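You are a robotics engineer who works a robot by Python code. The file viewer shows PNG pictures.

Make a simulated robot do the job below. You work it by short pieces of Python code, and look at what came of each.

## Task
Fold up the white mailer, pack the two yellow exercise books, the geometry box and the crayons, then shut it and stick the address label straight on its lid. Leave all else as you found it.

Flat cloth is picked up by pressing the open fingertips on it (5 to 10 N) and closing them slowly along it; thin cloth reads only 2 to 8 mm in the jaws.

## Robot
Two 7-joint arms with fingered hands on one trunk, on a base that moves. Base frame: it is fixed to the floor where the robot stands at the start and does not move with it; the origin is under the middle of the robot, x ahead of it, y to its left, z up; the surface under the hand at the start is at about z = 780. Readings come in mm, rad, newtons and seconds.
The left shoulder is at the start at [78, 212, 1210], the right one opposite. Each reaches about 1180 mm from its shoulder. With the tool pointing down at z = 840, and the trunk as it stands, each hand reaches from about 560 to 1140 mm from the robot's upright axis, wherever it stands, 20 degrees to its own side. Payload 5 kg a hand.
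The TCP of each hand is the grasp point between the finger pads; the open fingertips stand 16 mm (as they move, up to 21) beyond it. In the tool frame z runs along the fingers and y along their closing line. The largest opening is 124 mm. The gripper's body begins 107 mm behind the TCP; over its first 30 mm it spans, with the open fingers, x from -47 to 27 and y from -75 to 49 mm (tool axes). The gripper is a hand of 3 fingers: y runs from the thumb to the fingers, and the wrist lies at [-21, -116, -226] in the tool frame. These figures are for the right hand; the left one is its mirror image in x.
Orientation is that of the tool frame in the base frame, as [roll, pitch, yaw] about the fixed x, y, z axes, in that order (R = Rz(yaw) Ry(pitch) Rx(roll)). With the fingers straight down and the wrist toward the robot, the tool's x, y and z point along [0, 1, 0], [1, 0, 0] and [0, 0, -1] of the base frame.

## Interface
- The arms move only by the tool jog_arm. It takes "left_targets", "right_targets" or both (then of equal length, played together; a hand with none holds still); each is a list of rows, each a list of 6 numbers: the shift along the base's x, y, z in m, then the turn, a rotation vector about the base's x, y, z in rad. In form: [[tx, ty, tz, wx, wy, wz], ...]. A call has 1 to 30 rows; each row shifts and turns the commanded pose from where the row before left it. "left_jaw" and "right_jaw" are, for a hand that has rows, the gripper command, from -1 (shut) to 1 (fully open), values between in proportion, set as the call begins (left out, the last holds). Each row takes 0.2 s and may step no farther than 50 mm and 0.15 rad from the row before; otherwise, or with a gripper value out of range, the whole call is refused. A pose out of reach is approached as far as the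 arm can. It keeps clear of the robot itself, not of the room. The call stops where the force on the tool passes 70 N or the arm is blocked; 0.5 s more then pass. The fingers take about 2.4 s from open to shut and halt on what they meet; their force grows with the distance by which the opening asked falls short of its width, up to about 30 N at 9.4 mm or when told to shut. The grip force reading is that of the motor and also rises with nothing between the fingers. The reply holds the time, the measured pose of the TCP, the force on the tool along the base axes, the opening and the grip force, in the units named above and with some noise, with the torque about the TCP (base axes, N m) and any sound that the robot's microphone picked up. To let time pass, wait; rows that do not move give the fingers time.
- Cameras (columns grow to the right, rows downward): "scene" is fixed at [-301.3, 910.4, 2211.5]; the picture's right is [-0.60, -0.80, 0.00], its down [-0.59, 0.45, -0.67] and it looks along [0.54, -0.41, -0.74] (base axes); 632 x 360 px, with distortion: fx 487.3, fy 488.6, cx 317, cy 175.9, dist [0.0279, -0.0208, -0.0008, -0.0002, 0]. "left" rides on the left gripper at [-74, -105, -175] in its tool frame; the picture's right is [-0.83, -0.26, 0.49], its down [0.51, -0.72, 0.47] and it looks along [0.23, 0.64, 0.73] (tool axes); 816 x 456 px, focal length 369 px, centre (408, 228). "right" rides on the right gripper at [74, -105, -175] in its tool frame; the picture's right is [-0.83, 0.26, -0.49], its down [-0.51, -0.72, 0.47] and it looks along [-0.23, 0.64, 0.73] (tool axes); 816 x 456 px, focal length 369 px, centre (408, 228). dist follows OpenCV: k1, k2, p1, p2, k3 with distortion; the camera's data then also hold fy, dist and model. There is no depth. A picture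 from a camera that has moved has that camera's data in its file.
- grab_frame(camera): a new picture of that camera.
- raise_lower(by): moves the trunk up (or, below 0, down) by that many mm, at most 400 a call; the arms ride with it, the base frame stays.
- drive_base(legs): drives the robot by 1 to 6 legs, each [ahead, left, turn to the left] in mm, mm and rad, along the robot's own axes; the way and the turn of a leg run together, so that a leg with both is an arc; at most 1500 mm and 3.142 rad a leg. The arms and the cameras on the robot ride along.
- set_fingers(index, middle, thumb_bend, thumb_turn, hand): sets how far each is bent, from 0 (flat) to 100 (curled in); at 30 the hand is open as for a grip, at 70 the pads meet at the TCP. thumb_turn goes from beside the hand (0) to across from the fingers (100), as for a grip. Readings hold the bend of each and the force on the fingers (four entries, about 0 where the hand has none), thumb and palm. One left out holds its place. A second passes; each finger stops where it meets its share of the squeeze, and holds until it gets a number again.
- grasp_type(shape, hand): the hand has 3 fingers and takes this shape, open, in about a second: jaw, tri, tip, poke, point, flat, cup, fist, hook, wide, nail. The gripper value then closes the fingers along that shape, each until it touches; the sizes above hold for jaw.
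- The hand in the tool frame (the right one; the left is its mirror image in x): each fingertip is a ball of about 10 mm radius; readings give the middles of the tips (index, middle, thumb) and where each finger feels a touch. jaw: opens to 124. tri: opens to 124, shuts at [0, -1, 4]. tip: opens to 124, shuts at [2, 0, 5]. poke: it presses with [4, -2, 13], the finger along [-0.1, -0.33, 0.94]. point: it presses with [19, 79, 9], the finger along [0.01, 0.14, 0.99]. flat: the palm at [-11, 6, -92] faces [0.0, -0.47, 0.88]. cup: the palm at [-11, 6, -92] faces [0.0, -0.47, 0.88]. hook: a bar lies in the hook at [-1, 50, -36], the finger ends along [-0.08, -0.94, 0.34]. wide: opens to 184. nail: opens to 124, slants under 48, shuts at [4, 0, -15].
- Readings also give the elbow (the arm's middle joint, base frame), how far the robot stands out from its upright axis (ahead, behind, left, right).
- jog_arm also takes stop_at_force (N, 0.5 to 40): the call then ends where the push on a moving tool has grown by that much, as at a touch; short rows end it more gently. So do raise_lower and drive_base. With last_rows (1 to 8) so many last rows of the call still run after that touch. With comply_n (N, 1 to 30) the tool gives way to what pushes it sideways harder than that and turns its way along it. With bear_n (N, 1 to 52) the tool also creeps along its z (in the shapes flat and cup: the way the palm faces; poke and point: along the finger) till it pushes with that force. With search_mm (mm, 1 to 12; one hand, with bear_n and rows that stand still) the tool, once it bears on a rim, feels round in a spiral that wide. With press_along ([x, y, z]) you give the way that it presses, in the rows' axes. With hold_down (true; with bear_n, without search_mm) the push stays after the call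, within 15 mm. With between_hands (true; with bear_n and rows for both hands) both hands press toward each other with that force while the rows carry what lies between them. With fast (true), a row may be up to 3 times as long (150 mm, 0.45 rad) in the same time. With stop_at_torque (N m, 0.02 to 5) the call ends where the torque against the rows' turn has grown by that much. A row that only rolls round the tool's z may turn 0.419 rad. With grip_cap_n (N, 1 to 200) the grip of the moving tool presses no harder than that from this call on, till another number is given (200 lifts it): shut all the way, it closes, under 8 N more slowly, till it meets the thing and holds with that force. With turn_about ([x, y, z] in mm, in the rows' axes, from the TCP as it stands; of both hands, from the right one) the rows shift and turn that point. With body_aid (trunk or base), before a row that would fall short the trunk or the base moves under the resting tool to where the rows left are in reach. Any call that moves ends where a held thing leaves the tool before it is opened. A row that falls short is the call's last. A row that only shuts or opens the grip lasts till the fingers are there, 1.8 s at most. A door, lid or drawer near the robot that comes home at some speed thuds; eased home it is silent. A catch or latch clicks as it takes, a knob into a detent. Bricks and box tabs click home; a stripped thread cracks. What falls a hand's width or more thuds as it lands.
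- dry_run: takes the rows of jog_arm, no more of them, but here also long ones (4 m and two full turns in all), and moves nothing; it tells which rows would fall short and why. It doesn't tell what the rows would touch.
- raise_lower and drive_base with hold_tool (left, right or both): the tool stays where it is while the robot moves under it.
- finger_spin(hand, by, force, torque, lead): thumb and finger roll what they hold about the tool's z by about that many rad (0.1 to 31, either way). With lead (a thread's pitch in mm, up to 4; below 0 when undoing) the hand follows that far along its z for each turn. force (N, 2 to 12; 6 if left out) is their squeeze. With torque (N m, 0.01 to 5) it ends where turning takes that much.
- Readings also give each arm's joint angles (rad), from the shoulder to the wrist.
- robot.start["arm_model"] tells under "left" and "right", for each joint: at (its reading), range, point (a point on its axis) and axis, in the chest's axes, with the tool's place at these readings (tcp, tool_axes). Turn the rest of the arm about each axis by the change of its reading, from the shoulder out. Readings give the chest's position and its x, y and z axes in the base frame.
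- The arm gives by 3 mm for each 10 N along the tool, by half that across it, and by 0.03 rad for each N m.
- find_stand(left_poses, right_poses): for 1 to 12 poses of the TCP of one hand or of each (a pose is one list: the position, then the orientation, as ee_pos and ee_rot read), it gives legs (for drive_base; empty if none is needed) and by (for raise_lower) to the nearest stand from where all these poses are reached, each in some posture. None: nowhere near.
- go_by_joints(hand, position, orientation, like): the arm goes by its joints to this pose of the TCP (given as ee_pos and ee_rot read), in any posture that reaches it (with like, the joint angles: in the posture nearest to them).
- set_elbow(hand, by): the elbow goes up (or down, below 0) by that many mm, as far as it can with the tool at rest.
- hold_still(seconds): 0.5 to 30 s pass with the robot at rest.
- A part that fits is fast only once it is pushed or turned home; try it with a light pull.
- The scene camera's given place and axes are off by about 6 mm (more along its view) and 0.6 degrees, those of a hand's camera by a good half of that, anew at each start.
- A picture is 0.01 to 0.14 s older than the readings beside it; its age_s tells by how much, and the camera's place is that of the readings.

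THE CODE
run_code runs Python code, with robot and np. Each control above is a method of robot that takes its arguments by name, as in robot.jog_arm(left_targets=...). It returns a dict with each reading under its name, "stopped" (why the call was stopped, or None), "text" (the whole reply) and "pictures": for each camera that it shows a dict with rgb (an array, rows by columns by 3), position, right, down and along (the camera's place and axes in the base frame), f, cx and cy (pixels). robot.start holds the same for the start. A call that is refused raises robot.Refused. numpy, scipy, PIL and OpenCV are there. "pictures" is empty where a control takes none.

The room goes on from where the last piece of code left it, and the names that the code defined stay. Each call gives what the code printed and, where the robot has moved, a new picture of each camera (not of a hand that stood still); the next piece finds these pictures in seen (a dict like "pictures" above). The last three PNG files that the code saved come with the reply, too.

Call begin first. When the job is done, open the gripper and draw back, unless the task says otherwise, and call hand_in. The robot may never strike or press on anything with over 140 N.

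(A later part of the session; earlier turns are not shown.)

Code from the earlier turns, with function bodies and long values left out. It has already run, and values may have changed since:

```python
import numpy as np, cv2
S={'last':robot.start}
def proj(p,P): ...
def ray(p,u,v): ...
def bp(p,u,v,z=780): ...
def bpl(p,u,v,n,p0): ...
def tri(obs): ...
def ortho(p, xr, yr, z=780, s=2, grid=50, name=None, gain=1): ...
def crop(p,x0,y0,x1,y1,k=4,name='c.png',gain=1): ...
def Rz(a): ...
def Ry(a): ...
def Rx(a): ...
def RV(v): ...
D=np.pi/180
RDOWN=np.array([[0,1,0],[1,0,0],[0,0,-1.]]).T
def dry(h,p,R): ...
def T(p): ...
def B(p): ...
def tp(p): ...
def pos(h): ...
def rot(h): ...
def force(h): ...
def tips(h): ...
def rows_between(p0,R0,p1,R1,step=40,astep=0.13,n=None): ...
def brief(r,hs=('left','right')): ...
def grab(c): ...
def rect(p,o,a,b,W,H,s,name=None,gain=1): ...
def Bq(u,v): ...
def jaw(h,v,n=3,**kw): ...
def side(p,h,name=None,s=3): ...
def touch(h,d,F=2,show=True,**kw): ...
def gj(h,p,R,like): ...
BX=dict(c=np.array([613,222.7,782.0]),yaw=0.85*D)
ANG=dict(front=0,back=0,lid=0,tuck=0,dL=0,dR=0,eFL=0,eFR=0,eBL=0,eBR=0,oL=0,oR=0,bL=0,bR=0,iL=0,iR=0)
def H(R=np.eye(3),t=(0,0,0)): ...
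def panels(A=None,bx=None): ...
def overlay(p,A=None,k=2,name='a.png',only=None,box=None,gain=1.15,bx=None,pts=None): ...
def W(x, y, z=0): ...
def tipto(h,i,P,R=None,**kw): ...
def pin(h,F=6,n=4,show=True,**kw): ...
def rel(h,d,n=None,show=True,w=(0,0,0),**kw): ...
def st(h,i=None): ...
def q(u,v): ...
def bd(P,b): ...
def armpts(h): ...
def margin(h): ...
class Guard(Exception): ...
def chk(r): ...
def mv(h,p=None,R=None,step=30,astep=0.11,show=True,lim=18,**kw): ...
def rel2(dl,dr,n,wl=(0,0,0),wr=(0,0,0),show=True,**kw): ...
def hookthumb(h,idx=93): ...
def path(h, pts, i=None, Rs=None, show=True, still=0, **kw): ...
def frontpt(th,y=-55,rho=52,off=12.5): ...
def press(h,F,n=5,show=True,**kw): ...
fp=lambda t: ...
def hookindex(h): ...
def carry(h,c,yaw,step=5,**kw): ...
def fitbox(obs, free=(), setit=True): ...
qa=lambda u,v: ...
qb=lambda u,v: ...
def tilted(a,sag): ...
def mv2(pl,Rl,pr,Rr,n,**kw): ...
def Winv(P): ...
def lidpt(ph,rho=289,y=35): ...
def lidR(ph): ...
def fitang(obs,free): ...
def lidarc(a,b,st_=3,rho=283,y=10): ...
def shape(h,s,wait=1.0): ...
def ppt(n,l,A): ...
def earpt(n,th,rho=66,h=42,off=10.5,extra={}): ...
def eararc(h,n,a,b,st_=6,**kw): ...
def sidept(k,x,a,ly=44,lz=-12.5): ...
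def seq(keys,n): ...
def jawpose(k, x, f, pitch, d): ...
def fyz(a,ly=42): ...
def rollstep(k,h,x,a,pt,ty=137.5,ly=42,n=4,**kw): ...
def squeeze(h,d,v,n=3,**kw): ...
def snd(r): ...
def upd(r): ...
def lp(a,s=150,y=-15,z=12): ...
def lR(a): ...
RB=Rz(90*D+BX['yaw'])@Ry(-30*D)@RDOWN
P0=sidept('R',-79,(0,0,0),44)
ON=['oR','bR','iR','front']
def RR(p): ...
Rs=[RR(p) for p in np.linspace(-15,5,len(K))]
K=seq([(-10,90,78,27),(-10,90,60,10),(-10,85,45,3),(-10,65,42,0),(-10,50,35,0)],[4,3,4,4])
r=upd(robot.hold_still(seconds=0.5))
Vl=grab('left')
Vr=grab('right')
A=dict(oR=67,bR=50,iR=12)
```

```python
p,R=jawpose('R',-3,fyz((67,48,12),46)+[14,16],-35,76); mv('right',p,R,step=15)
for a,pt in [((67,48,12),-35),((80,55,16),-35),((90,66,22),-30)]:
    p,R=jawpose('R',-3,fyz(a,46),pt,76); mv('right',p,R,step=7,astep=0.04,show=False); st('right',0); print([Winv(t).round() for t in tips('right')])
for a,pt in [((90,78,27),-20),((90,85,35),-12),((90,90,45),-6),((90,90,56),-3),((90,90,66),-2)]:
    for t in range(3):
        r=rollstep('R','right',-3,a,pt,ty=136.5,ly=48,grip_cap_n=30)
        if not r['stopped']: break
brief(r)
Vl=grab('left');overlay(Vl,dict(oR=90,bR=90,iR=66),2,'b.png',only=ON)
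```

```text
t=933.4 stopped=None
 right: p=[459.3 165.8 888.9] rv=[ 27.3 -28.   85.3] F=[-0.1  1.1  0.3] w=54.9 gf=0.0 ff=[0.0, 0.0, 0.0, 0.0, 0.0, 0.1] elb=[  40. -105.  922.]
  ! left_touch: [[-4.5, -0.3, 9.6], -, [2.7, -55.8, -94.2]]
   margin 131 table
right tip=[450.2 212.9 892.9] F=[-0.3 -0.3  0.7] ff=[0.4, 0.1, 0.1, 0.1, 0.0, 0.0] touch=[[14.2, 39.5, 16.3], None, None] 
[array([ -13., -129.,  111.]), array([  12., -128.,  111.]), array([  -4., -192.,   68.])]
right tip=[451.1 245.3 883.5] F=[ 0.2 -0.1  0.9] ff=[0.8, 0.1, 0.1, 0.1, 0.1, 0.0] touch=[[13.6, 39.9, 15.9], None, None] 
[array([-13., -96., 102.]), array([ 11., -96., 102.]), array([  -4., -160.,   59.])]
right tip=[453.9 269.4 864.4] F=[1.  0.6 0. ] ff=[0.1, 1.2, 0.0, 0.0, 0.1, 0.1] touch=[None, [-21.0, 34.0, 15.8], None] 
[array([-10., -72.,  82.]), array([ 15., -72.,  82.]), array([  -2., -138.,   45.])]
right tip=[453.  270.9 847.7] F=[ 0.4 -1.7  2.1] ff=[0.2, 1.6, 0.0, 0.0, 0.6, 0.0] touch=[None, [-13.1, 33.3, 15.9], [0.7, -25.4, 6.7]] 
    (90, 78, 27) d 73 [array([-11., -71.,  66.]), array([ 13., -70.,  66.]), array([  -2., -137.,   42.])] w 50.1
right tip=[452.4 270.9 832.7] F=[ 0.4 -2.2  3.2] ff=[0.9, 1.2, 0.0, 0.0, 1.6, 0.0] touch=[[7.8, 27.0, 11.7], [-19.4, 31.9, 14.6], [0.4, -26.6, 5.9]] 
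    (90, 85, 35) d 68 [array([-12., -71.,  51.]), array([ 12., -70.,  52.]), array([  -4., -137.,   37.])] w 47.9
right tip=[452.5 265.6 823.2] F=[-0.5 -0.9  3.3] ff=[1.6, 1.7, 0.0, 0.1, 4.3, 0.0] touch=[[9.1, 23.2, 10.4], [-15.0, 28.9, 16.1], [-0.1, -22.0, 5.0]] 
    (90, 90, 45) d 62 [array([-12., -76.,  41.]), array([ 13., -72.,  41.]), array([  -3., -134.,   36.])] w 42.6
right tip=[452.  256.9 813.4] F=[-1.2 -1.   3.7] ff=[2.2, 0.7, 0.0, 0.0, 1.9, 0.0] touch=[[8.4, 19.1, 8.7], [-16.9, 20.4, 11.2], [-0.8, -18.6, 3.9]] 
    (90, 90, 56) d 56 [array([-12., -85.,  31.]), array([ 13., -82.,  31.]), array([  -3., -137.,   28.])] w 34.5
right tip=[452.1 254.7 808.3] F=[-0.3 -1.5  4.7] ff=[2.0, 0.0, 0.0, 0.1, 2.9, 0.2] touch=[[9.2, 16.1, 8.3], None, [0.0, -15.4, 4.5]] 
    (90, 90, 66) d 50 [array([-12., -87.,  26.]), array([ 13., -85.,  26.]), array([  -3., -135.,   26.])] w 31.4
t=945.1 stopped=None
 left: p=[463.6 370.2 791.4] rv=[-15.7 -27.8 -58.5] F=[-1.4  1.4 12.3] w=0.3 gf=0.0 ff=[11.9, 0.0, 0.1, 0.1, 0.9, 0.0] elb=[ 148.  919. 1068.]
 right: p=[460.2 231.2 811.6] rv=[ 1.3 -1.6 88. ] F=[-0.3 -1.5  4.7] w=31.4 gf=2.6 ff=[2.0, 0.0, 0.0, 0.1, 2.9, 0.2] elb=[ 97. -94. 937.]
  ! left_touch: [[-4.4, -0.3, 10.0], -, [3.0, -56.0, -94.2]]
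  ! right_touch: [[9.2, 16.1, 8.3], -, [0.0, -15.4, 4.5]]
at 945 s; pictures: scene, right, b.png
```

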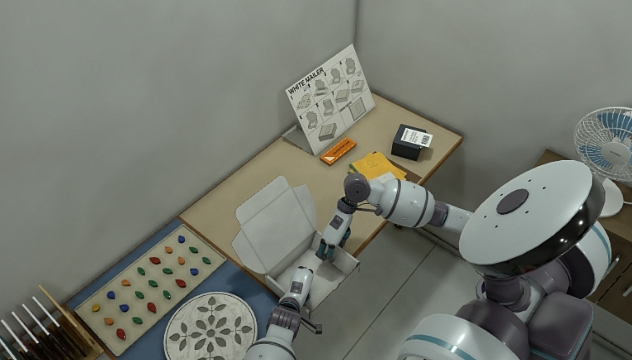

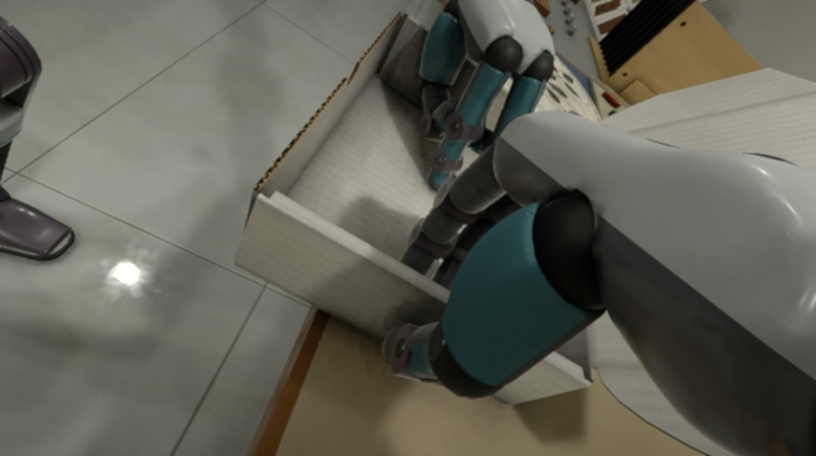

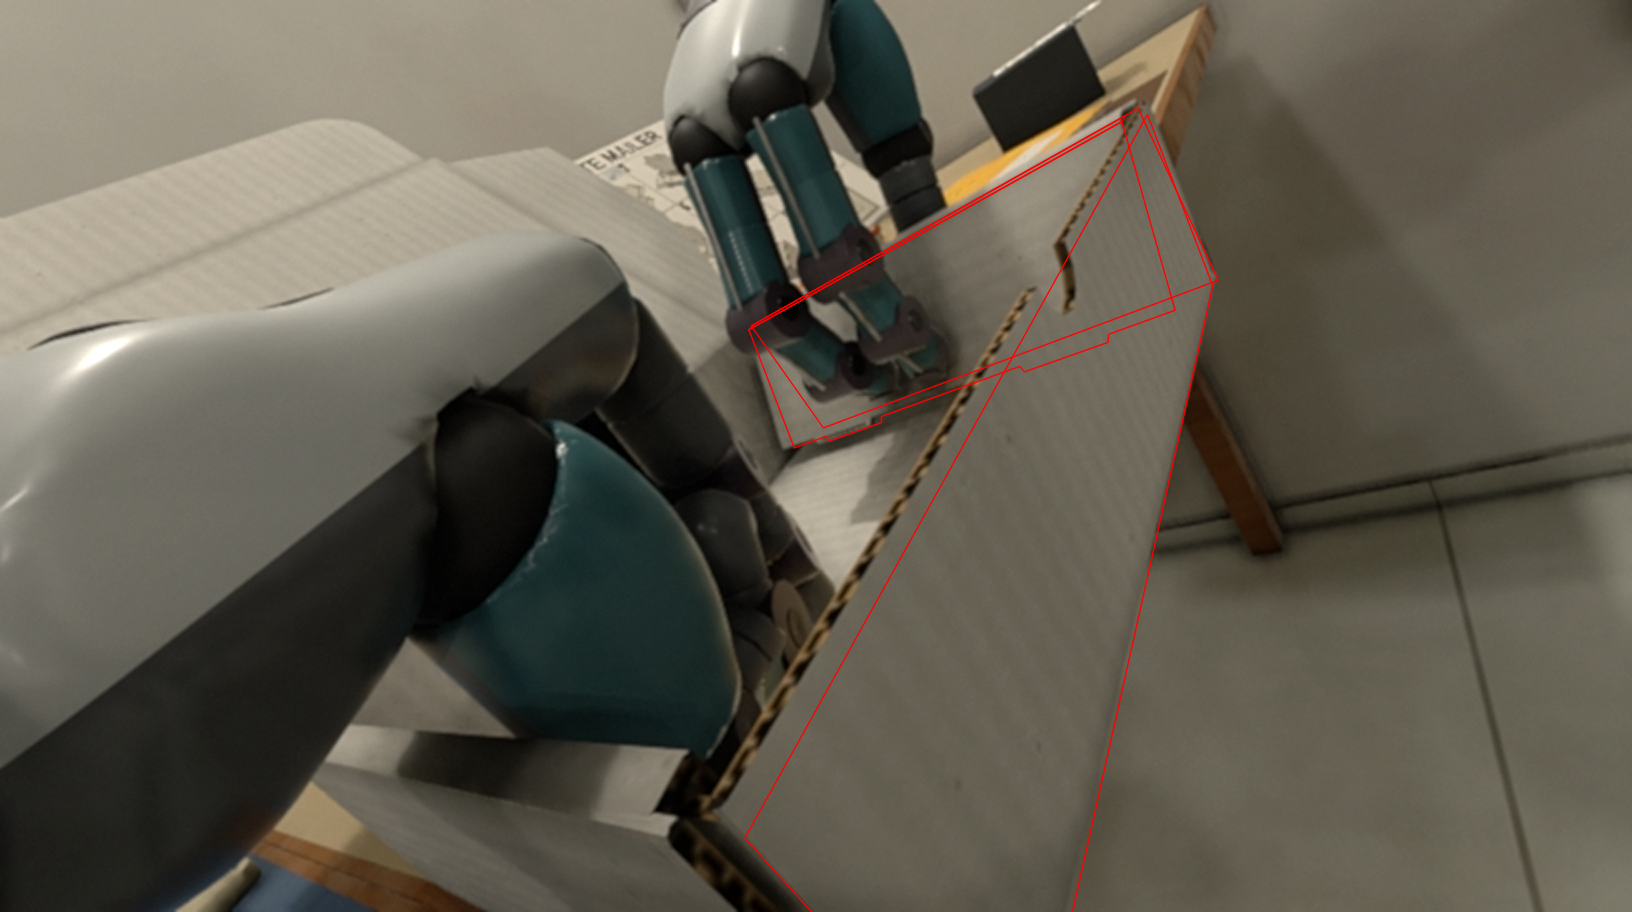

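```python
r=squeeze('right',(0,-4,0),-0.68,grip_cap_n=200)
r=squeeze('right',(0,-2,1),-0.85)
for i in range(5):
    f=force('right')
    r=squeeze('right',(0,float(np.clip(f[1]*0.3,-2,2))-0.5,float(np.clip(f[2]*0.35,-1,3))+0.3),-1.0)
    if r['right_grip_width']<11.5: break
brief(r)
Vl=grab('left');overlay(Vl,dict(oR=90,bR=90,iR=90),2,'b.png',only=ON)
```

```text
right tip=[454.1 245.7 806.3] F=[ 1.1 -3.5  2.4] ff=[5.6, 1.6, 0.1, 0.1, 10.4, 0.0] touch=[[7.8, 11.9, 5.6], [-14.6, 11.4, 5.9], [-0.4, -13.4, 2.4]] 
    [array([-10., -96.,  24.]), array([ 13., -95.,  25.]), array([  -2., -136.,   24.])] w 22.9 gf 12.3
right tip=[454.  242.9 806.4] F=[ 0.8 -3.1  1. ] ff=[15.6, 6.7, 0.1, 0.0, 25.0, 0.1] touch=[[6.3, 11.1, 5.9], [-16.2, 11.5, 6.0], [0.1, -12.3, 2.6]] 
    [array([-10., -99.,  24.]), array([ 13., -98.,  26.]), array([  -3., -135.,   26.])] w 21.7 gf 30.1
right tip=[454.6 245.1 806.6] F=[0.  2.5 0.2] ff=[16.3, 7.9, 0.0, 0.0, 23.7, 0.1] touch=[[7.2, 11.1, 6.1], [-15.6, 11.1, 6.2], [0.0, -10.8, 3.2]] 
    [array([ -9., -97.,  25.]), array([ 12., -97.,  26.]), array([  -2., -133.,   26.])] w 20.0 gf 29.7
right tip=[454.6 244.9 806.6] F=[-0.7  0.4  0.1] ff=[15.7, 7.6, 0.1, 0.0, 23.5, 0.0] touch=[[6.7, 10.9, 5.7], [-14.8, 10.7, 4.7], [-0.2, -11.3, 3.3]] 
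    [array([ -9., -97.,  25.]), array([ 12., -98.,  26.]), array([  -2., -134.,   25.])] w 20.2 gf 29.6
right tip=[452.3 239.8 806.5] F=[ 0.8 -1.6 -0.7] ff=[14.5, 5.9, 0.0, 0.0, 22.4, 0.0] touch=[[6.7, 9.3, 5.3], [-14.8, 10.2, 5.4], [-0.9, -9.7, 2.4]] 
    [array([ -11., -102.,   24.]), array([  11., -103.,   26.]), array([  -4., -136.,   26.])] w 19.4 gf 30.3
right tip=[452.6 238.4 806.1] F=[ 1.7 -0.8  0.1] ff=[15.4, 6.6, 0.1, 0.0, 22.8, 0.1] touch=[[9.3, 7.8, 5.0], [-15.0, 8.4, 4.2], [-0.6, -8.5, 2.4]] 
    [array([ -11., -103.,   24.]), array([  13., -103.,   25.]), array([  -3., -135.,   24.])] w 14.8 gf 30.0
right tip=[451.5 237.8 808.2] F=[ 1.1 -1.8 -0.3] ff=[14.0, 5.8, 0.0, 0.0, 21.8, 0.0] touch=[[9.0, 7.4, 5.1], [-14.8, 7.1, 5.0], [-0.1, -8.7, 3.6]] 
    [array([ -12., -104.,   26.]), array([  12., -103.,   27.]), array([  -4., -133.,   25.])] w 13.6 gf 30.4
t=955.2 stopped=None
 left: p=[463.6 370.1 791.6] rv=[-16.  -27.9 -58.6] F=[-2.1  2.7 13.3] w=0.3 gf=0.0 ff=[13.5, 0.0, 0.1, 0.0, 0.0, 0.0] elb=[ 150.  921. 1069.]
 right: p=[460.  224.4 811.4] rv=[ 1.6 -1.2 87.9] F=[ 1.1 -1.8 -0.3] w=13.6 gf=30.4 ff=[14.0, 5.8, 0.0, 0.0, 21.8, 0.0] elb=[ 95. -99. 937.]
  ! left_touch: [[-3.9, 0.6, 9.2], -, -]
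  ! right_touch: [[9.0, 7.4, 5.1], [-14.8, 7.1, 5.0], [-0.1, -8.7, 3.6]]
at 956 s; pictures: scene, right, b.png
```

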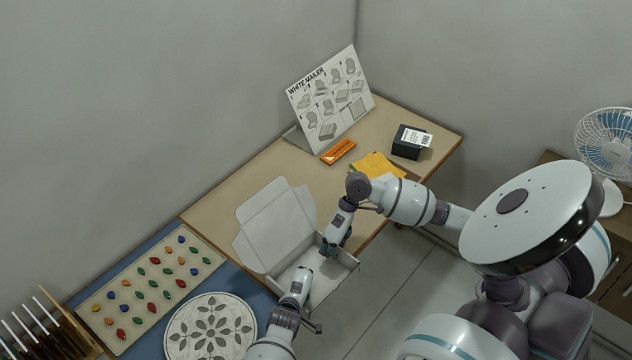

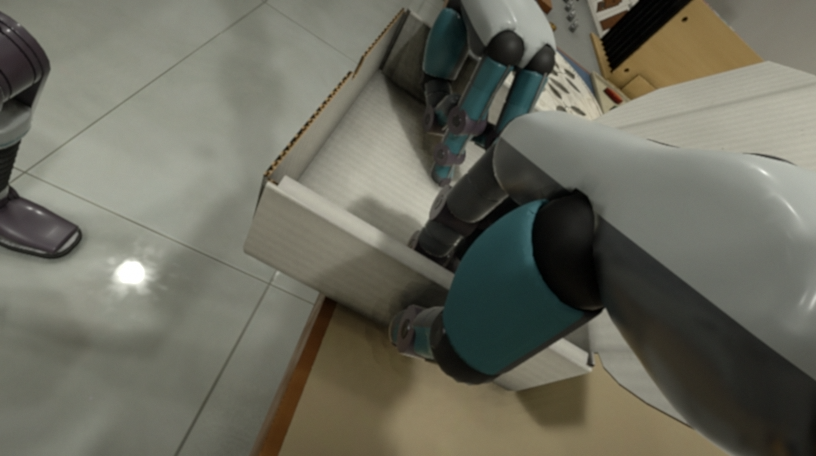

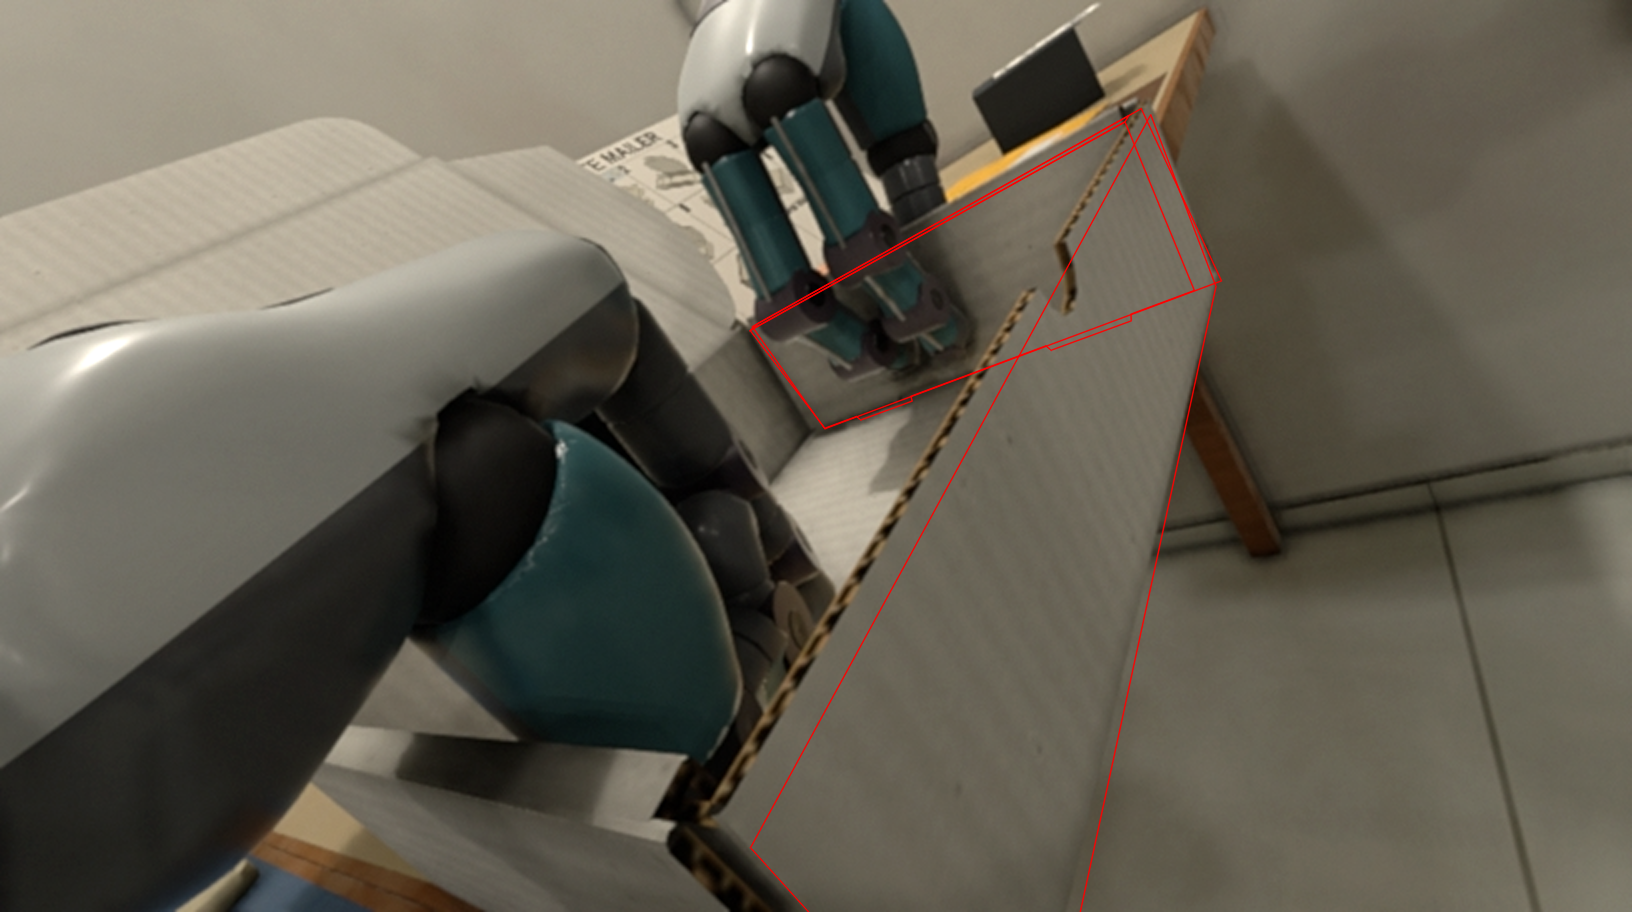

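```python
for i in range(5):
    f=force('right')
    r=squeeze('right',(0,float(np.clip(f[1]*0.3,-2,2))-0.7,float(np.clip(f[2]*0.35,-1,3))+0.6),-1.0)
    if r['right_grip_width']<10.8: break
r=rel('right',(0,0,0),n=4,w=(0.06,0,0)); print(r['right_grip_width'])
r=rel('right',(0,0,-2),n=4,w=(-0.08,0,0)); print(r['right_grip_width'])
for i in range(5):
    r=rel('right',(0,0,-3),n=3); print(r['right_grip_width'])
    if force('right')[2]>13: break
brief(r)
```

```text
right tip=[451.  230.5 808.9] F=[-0.3 -4.6 -0.8] ff=[13.3, 7.6, 0.0, 0.0, 24.5, 0.1] touch=[[8.9, 4.1, 3.9], [-15.1, 3.8, 1.5], [0.4, -6.0, 3.1]] 
    [array([ -12., -111.,   27.]), array([  10., -111.,   29.]), array([  -4., -135.,   27.])] w 8.3 gf 29.9
right tip=[458.9 208.8 807.4] F=[ 1.4 -3.4 -0.4] ff=[13.2, 8.1, 0.0, 0.0, 24.5, 0.0] touch=[[8.6, 3.8, 3.1], [-13.8, 3.6, 1.9], [0.3, -6.4, 2.8]] 
8.0
right tip=[460.5 206.4 808.2] F=[ 0.4 -3.5 -1.2] ff=[13.6, 7.7, 0.1, 0.0, 24.4, 0.0] touch=[[8.6, 3.7, 4.4], [-14.9, 4.3, 2.2], [0.0, -6.0, 3.7]] 
7.7
right tip=[460.4 206.4 807.9] F=[ 1.1 -2.3  2.3] ff=[14.2, 8.6, 0.1, 0.0, 24.7, 0.0] touch=[[9.0, 3.7, 3.7], [-14.5, 3.8, 1.6], [-0.2, -5.7, 3.0]] 
7.8
right tip=[461.4 208.9 807.4] F=[ 0.2 -2.8  9.3] ff=[14.5, 9.0, 0.0, 0.0, 26.2, 0.1] touch=[[8.8, 4.1, 4.4], [-14.8, 3.5, 2.1], [-0.9, -5.6, 3.0]] 
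7.9
right tip=[461.4 208.9 807.1] F=[-0.1 -2.5 14.5] ff=[15.0, 9.4, 0.0, 0.1, 27.7, 0.0] touch=[[8.9, 3.9, 3.9], [-15.1, 4.4, 2.2], [-0.3, -6.1, 2.8]] 
8.0
t=962.5 stopped=None
 left: p=[464.8 371.  791.6] rv=[-15.8 -28.  -58.5] F=[ 0.8  2.  11.6] w=0.3 gf=0.0 ff=[11.8, 0.0, 0.0, 0.1, 0.1, 0.0] elb=[ 150.  921. 1069.]
 right: p=[461.9 222.1 810.5] rv=[ 0.7 -0.5 88.1] F=[-0.1 -2.5 14.5] w=8.0 gf=29.7 ff=[15.0, 9.4, 0.0, 0.1, 27.7, 0.0] elb=[ 97. -99. 938.]
  ! left_touch: [[-3.5, -0.2, 11.3], -, -]
  ! right_touch: [[8.9, 3.9, 3.9], [-15.1, 4.4, 2.2], [-0.3, -6.1, 2.8]]
at 963 s; pictures: scene, right
```

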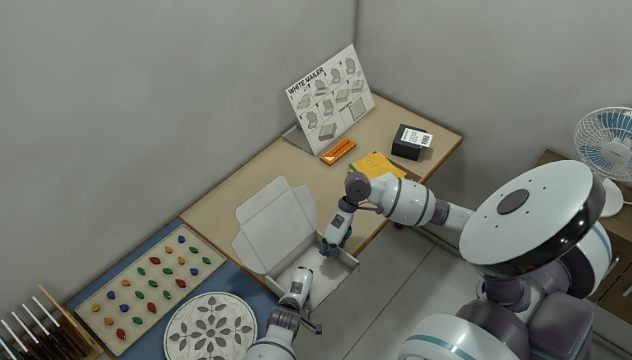

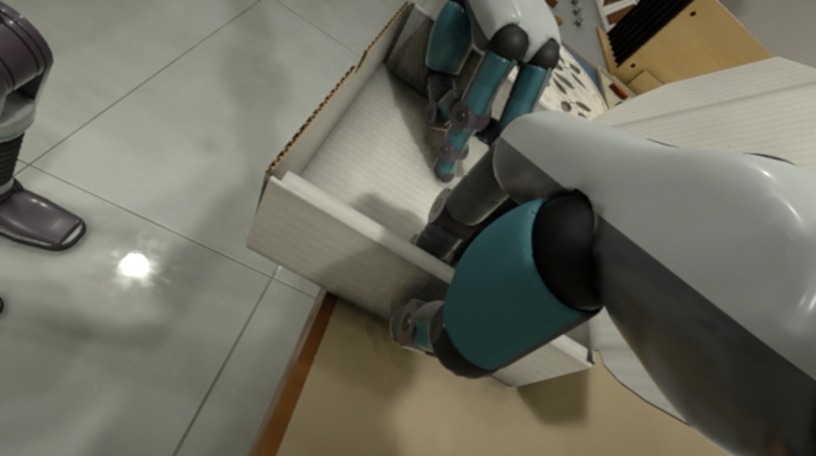

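```python
r=rel('right',(0,0,-1),n=3); 
r=squeeze('right',(0,0,0),-1.0,grip_cap_n=12)
r=squeeze('right',(0,0,1),-1.0,grip_cap_n=4)
Vl=grab('left');crop(Vl,330,20,630,260,4,'b.png',1.3)
```

```text
right tip=[461.4 209.  806.9] F=[-1.6 -5.1 16.6] ff=[16.2, 8.5, 0.1, 0.0, 29.8, 0.0] touch=[[9.5, 3.1, 4.2], [-14.6, 3.5, 2.4], [-0.4, -5.6, 3.0]] 
   >> heard: click, click
right tip=[453.5 233.  804.7] F=[-0.7 -3.2 13.1] ff=[7.3, 2.4, 0.0, 0.1, 13.0, 0.1] touch=[[8.8, 3.8, 4.6], [-15.0, 3.4, 3.3], [-0.1, -5.8, 2.2]]  heard: click, click
    [array([ -10., -109.,   23.]), array([  14., -108.,   24.]), array([  -1., -134.,   24.])] w 10.7 gf 12.5
   >> heard: click, click
right tip=[453.8 233.2 801.3] F=[-0.3 -3.9  3.9] ff=[1.2, 0.0, 0.1, 0.0, 3.9, 0.0] touch=[[8.8, 2.5, 4.6], None, [-0.6, -5.6, 3.4]]  heard: click, click
    [array([ -10., -109.,   19.]), array([  14., -106.,   18.]), array([  -2., -134.,   20.])] w 11.3 gf 4.1
at 966 s; pictures: scene, right, b.png
```

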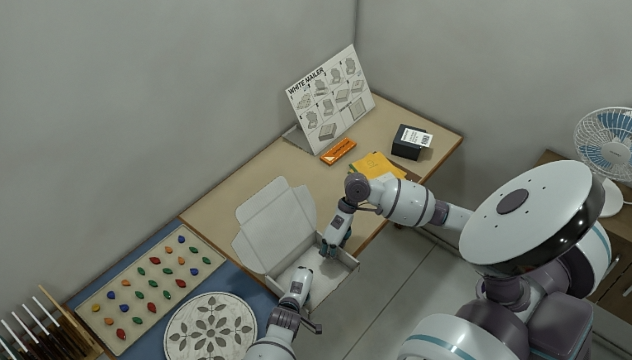

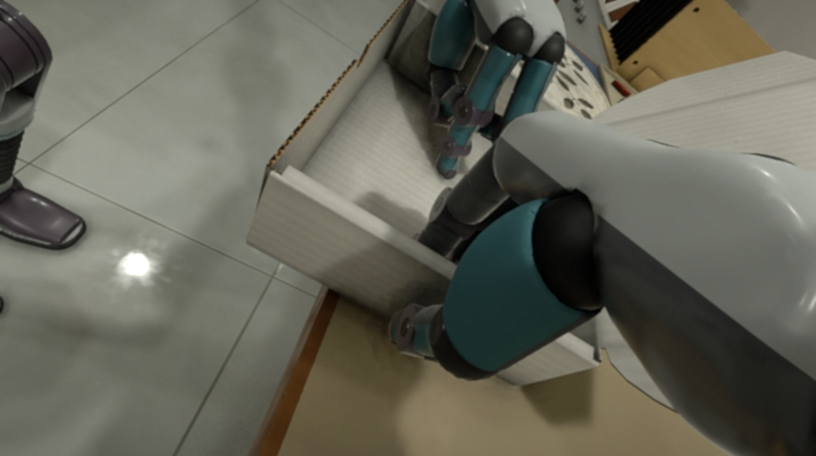

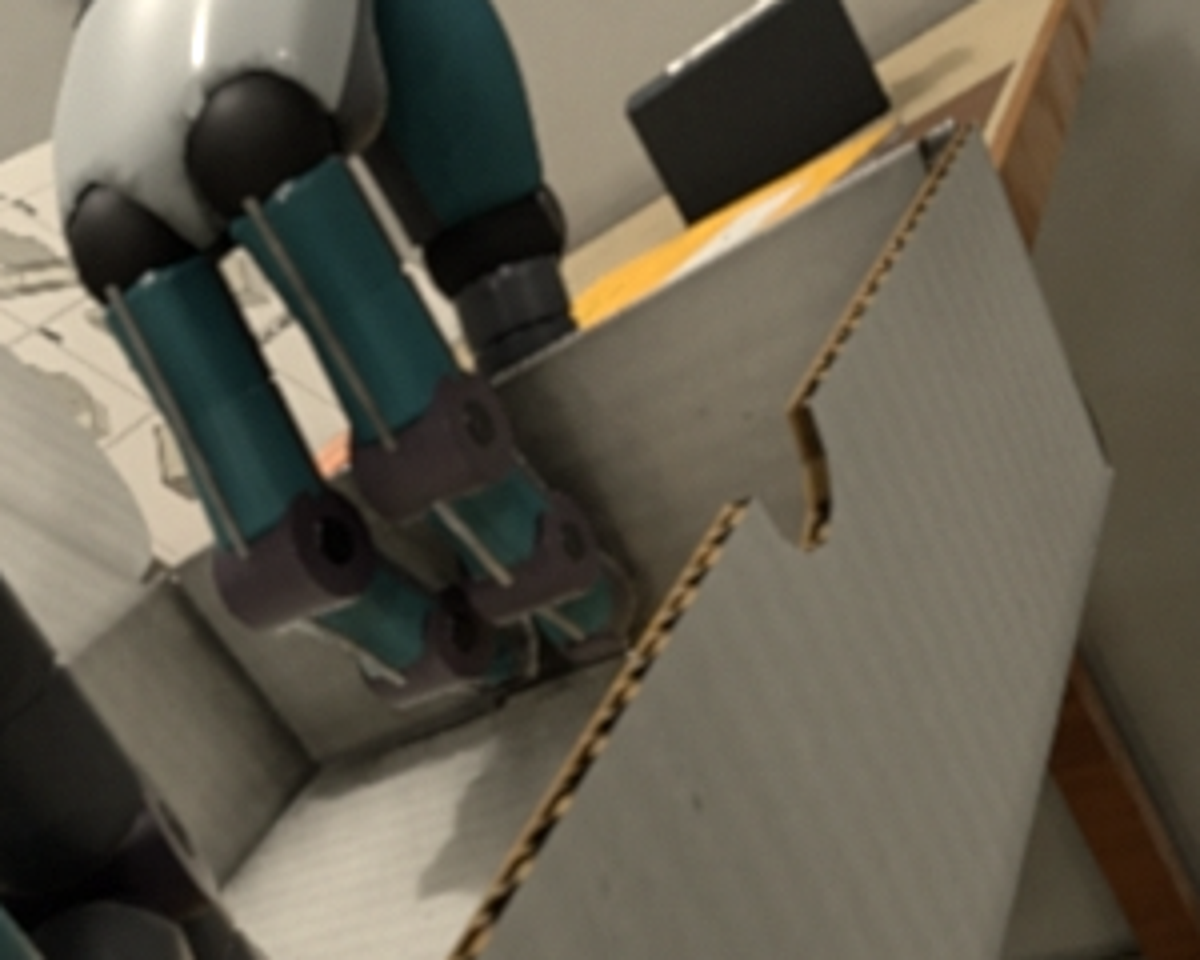

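```python
r=squeeze('right',(0,0,2),-0.65)
r=jaw('right',-0.3)
rel('right',(0,0,80),n=5)
ANG.update(oR=90,bR=90,iR=90,eFR=90,eBR=90,front=87.5,back=87)
rel('left',(0,0,12),n=6); rel('left',(0,0,90),n=4)
mv('left',(440,480,960),Rz(-60*D)@Ry(-10*D)@RDOWN,show=False)
mv('right',(440,200,960),Rz(60*D)@Ry(-10*D)@RDOWN)
Vl=grab('left');Vr=grab('right');overlay(Vl,ANG,2,'a.png');overlay(Vr,ANG,2,'b.png')
```

```text
>> heard: click, click
right tip=[452.8 243.9 799.2] F=[-0.1  1.   0.2] ff=[0.0, 0.0, 0.0, 0.0, 0.0, 0.1] touch=None  heard: click, click
    [array([-11., -98.,  17.]), array([ 13., -98.,  17.]), array([  -3., -139.,   19.])] w 21.6 gf 0.0
right tip=[459.5 189.6 880.6] F=[-0.6 -0.4 -0.2] ff=[0.0, 0.1, 0.0, 0.1, 0.1, 0.1] touch=None 
left tip=[463.3 364.  793.4] F=[0.3 0.3 0.1] ff=[0.0, 0.0, 0.0, 0.0, 0.0, 0.0] touch=None 
left tip=[460.8 365.7 886.4] F=[0.7 0.1 0.7] ff=[0.0, 0.1, 0.0, 0.0, 0.0, 0.1] touch=None 
t=979.6 stopped=None
 right: p=[440.9 200.3 961.7] rv=[ 5.3 -9.1 60. ] F=[ 0.2 -0.2  0. ] w=43.2 gf=0.0 ff=[0.0, 0.0, 0.0, 0.1, 0.1, 0.1] elb=[  49. -140.  946.]
   margin 154 cabinet
at 980 s; pictures: scene, right, left, a.png, b.png
```

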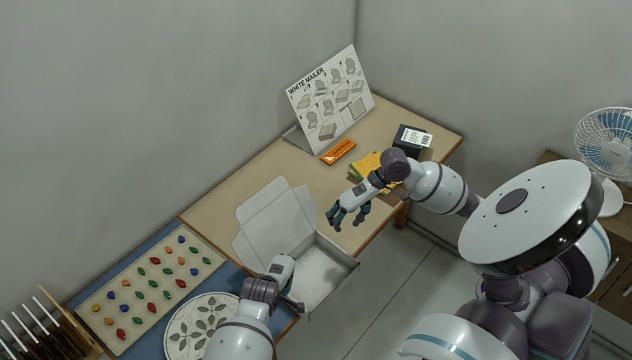

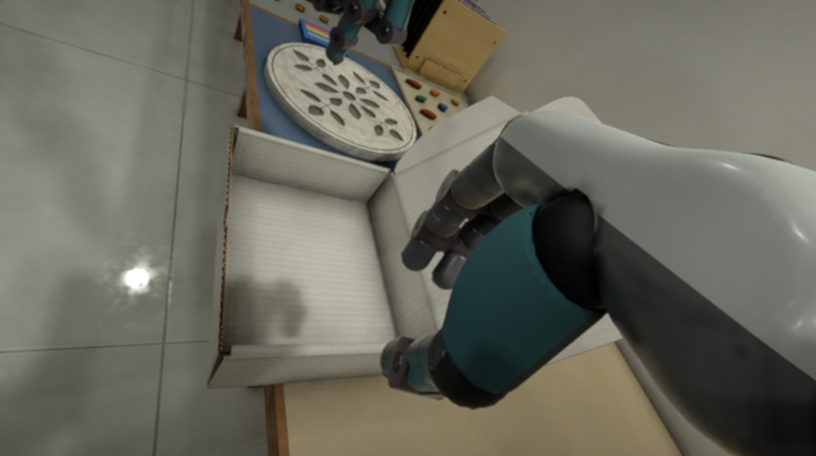

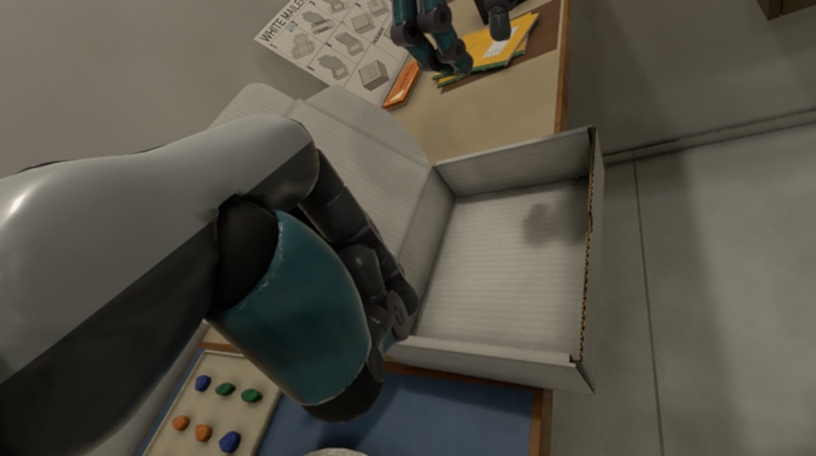

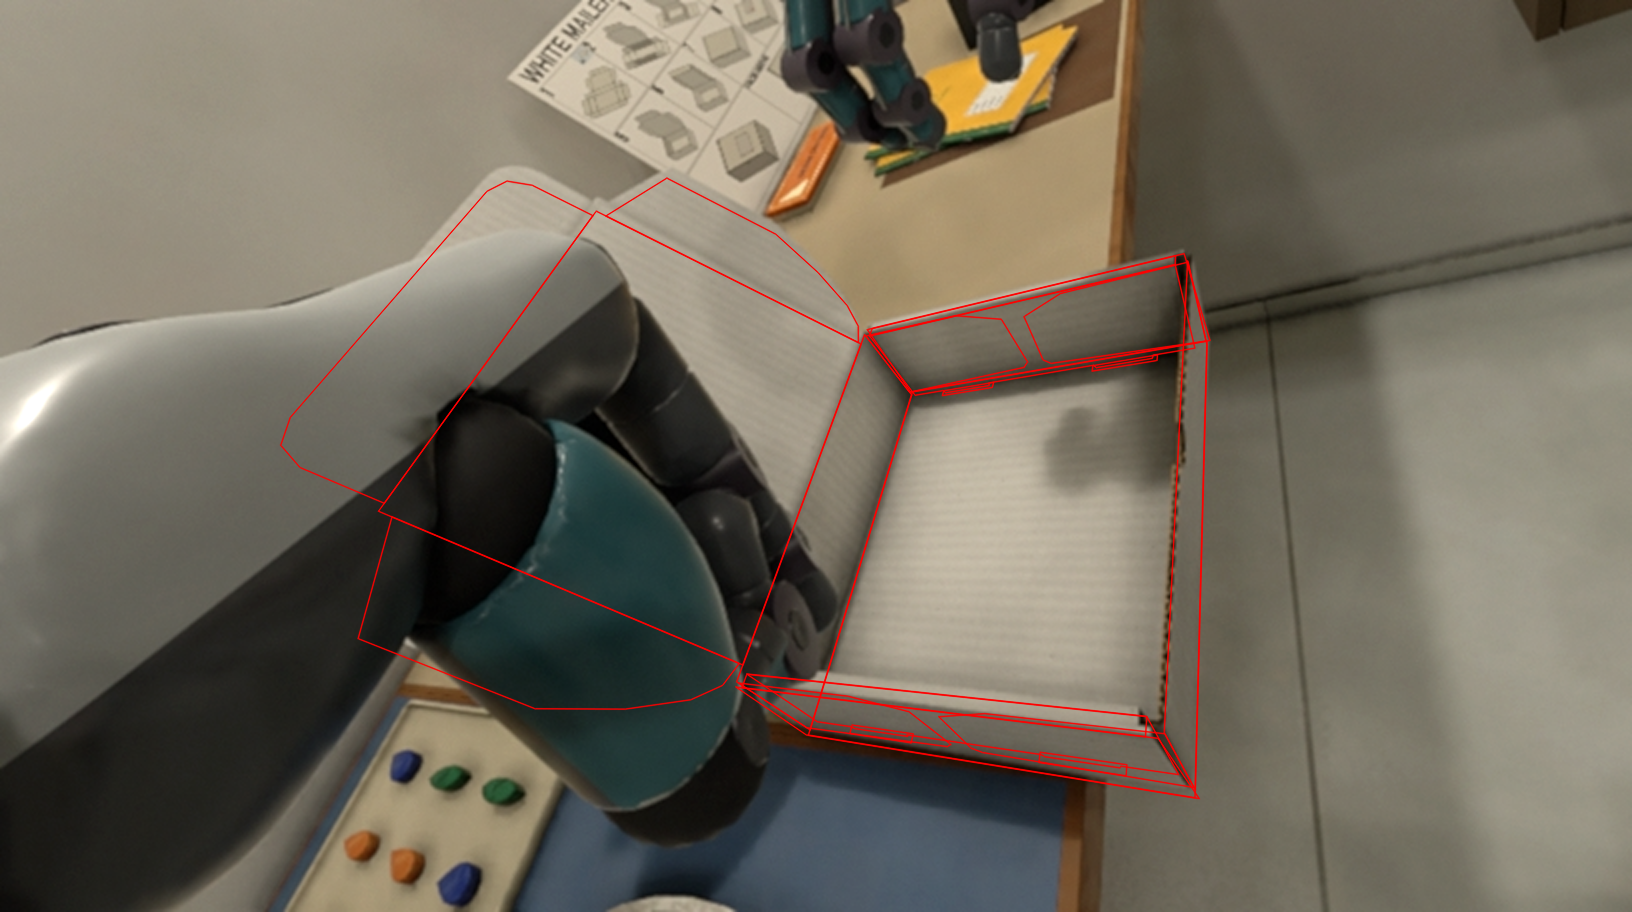

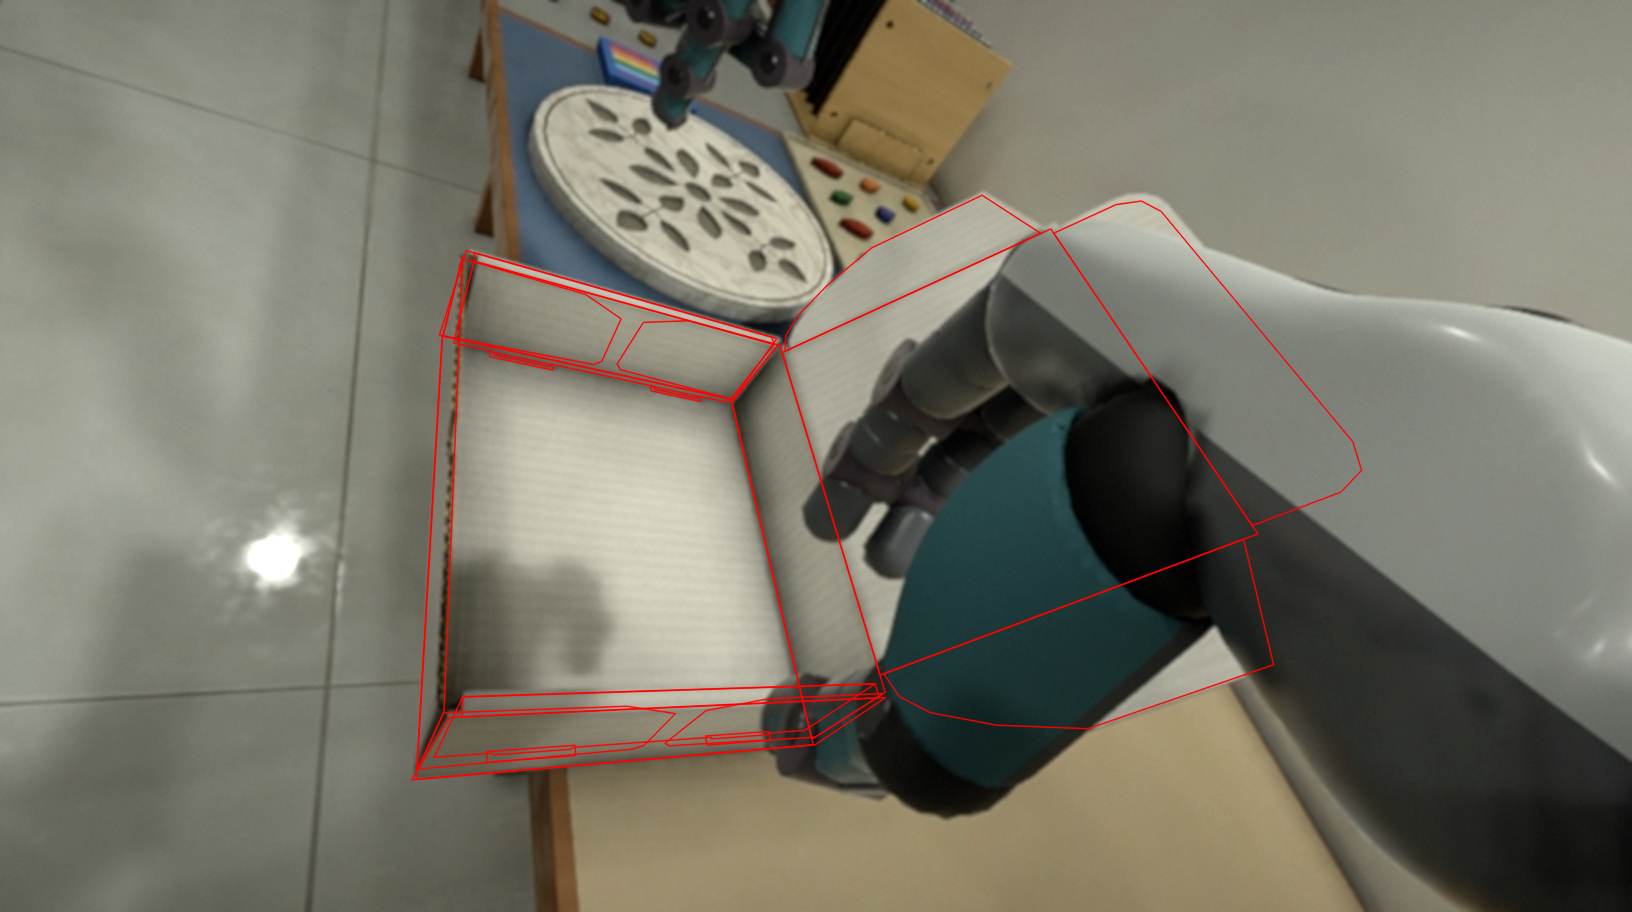

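```python
crop(Vl,420,110,620,220,7,'a.png',1.6); crop(Vr,210,110,410,220,7,'b.png',1.5)
```

```text
at 980 s; pictures: a.png, b.png
```

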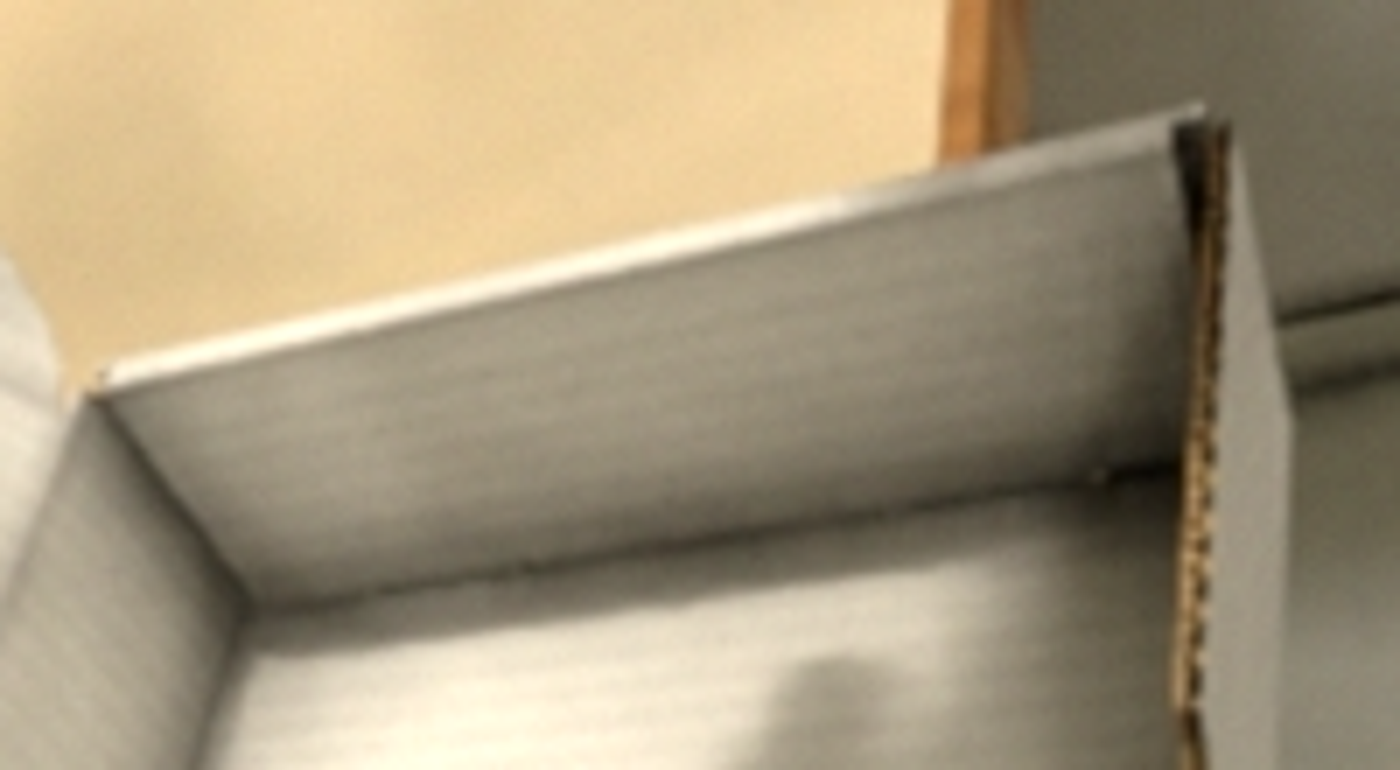

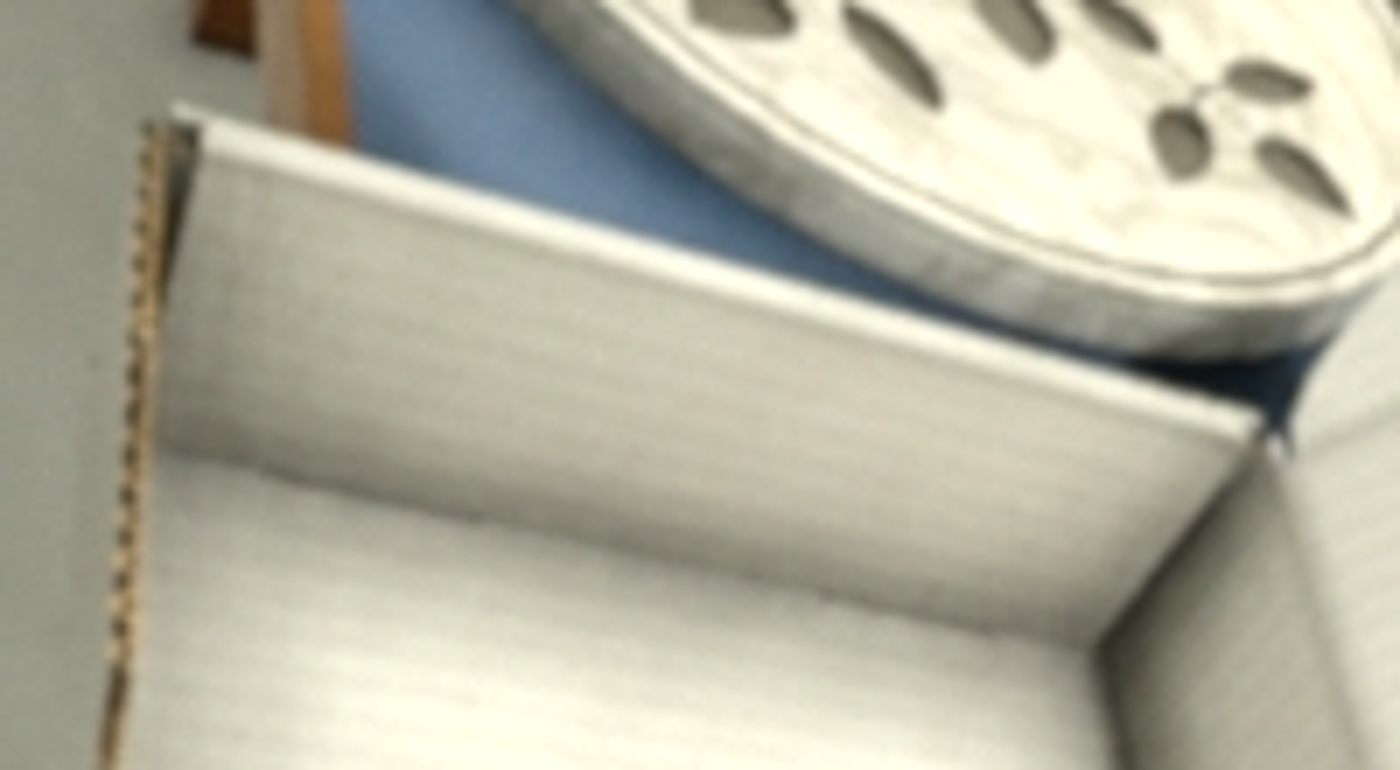

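```python
BX['c']=np.array([466.5,340.,782.]);BX['yaw']=-1.5*D
mv('left',(430,600,980),Rz(-40*D)@Ry(-10*D)@RDOWN,show=False)
RF=Rz(BX['yaw'])@RDOWN
mv('right',W(-97,0,110),RF)
mv('right',W(-97,0,36),RF,step=15,stop_at_force=5)
r=jaw('right',-1,n=4,grip_cap_n=15); r=upd(robot.hold_still(seconds=1.0)); brief(r,('right',))
r=carry('right',(545,290),0.0,step=6)
r=jaw('right',-0.3,n=4)
rel('right',(0,0,100),n=5)
Vl=grab('left');Vr=grab('right');overlay(Vl,ANG,2,'a.png');overlay(Vr,ANG,2,'b.png')
```

```text
t=985.6 stopped=None
 right: p=[370.1 344.5 889.7] rv=[-0.2  0.1 -1.7] F=[ 0.3  0.  -0.6] w=43.2 gf=0.1 ff=[0.1, 0.0, 0.1, 0.1, 0.1, 0.0] elb=[ 12.  73. 842.]
   margin 264 table
t=988.9 stopped=None
 right: p=[368.1 339.6 819.8] rv=[-0.3  0.1 -1.7] F=[-0.   0.3  0.2] w=43.2 gf=0.0 ff=[0.0, 0.1, 0.0, 0.1, 0.1, 0.1] elb=[-32.  52. 838.]
   margin 240 table
t=992.5 stopped=None
 right: p=[368.4 339.8 819.9] rv=[-0.2  0.  -1.6] F=[ 1.  -0.1  0.8] w=0.1 gf=15.3 ff=[10.6, 4.3, 0.1, 0.0, 14.5, 0.1] elb=[-32.  52. 838.]
  ! right_touch: [[7.9, -1.1, 5.3], [-14.9, -2.9, 4.7], [-0.4, -6.2, 2.9]]
t=996.1 stopped=None
 right: p=[447.2 287.8 819.5] rv=[-0.1 -0.   0.1] F=[-0.2  0.8  0.7] w=0.1 gf=14.8 ff=[8.9, 6.0, 0.0, 0.1, 14.6, 0.0] elb=[ 15.  27. 856.]
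  ! right_touch: [[7.6, -3.0, 4.9], [-15.4, -2.8, 5.9], [0.0, -6.0, 2.6]]
   margin 193 table
right tip=[415.6 286.5 915.4] F=[ 0.2 -0.1 -0.5] ff=[0.0, 0.0, 0.1, 0.1, 0.0, 0.1] touch=None
at 1000 s; pictures: scene, right, left, a.png, b.png
```

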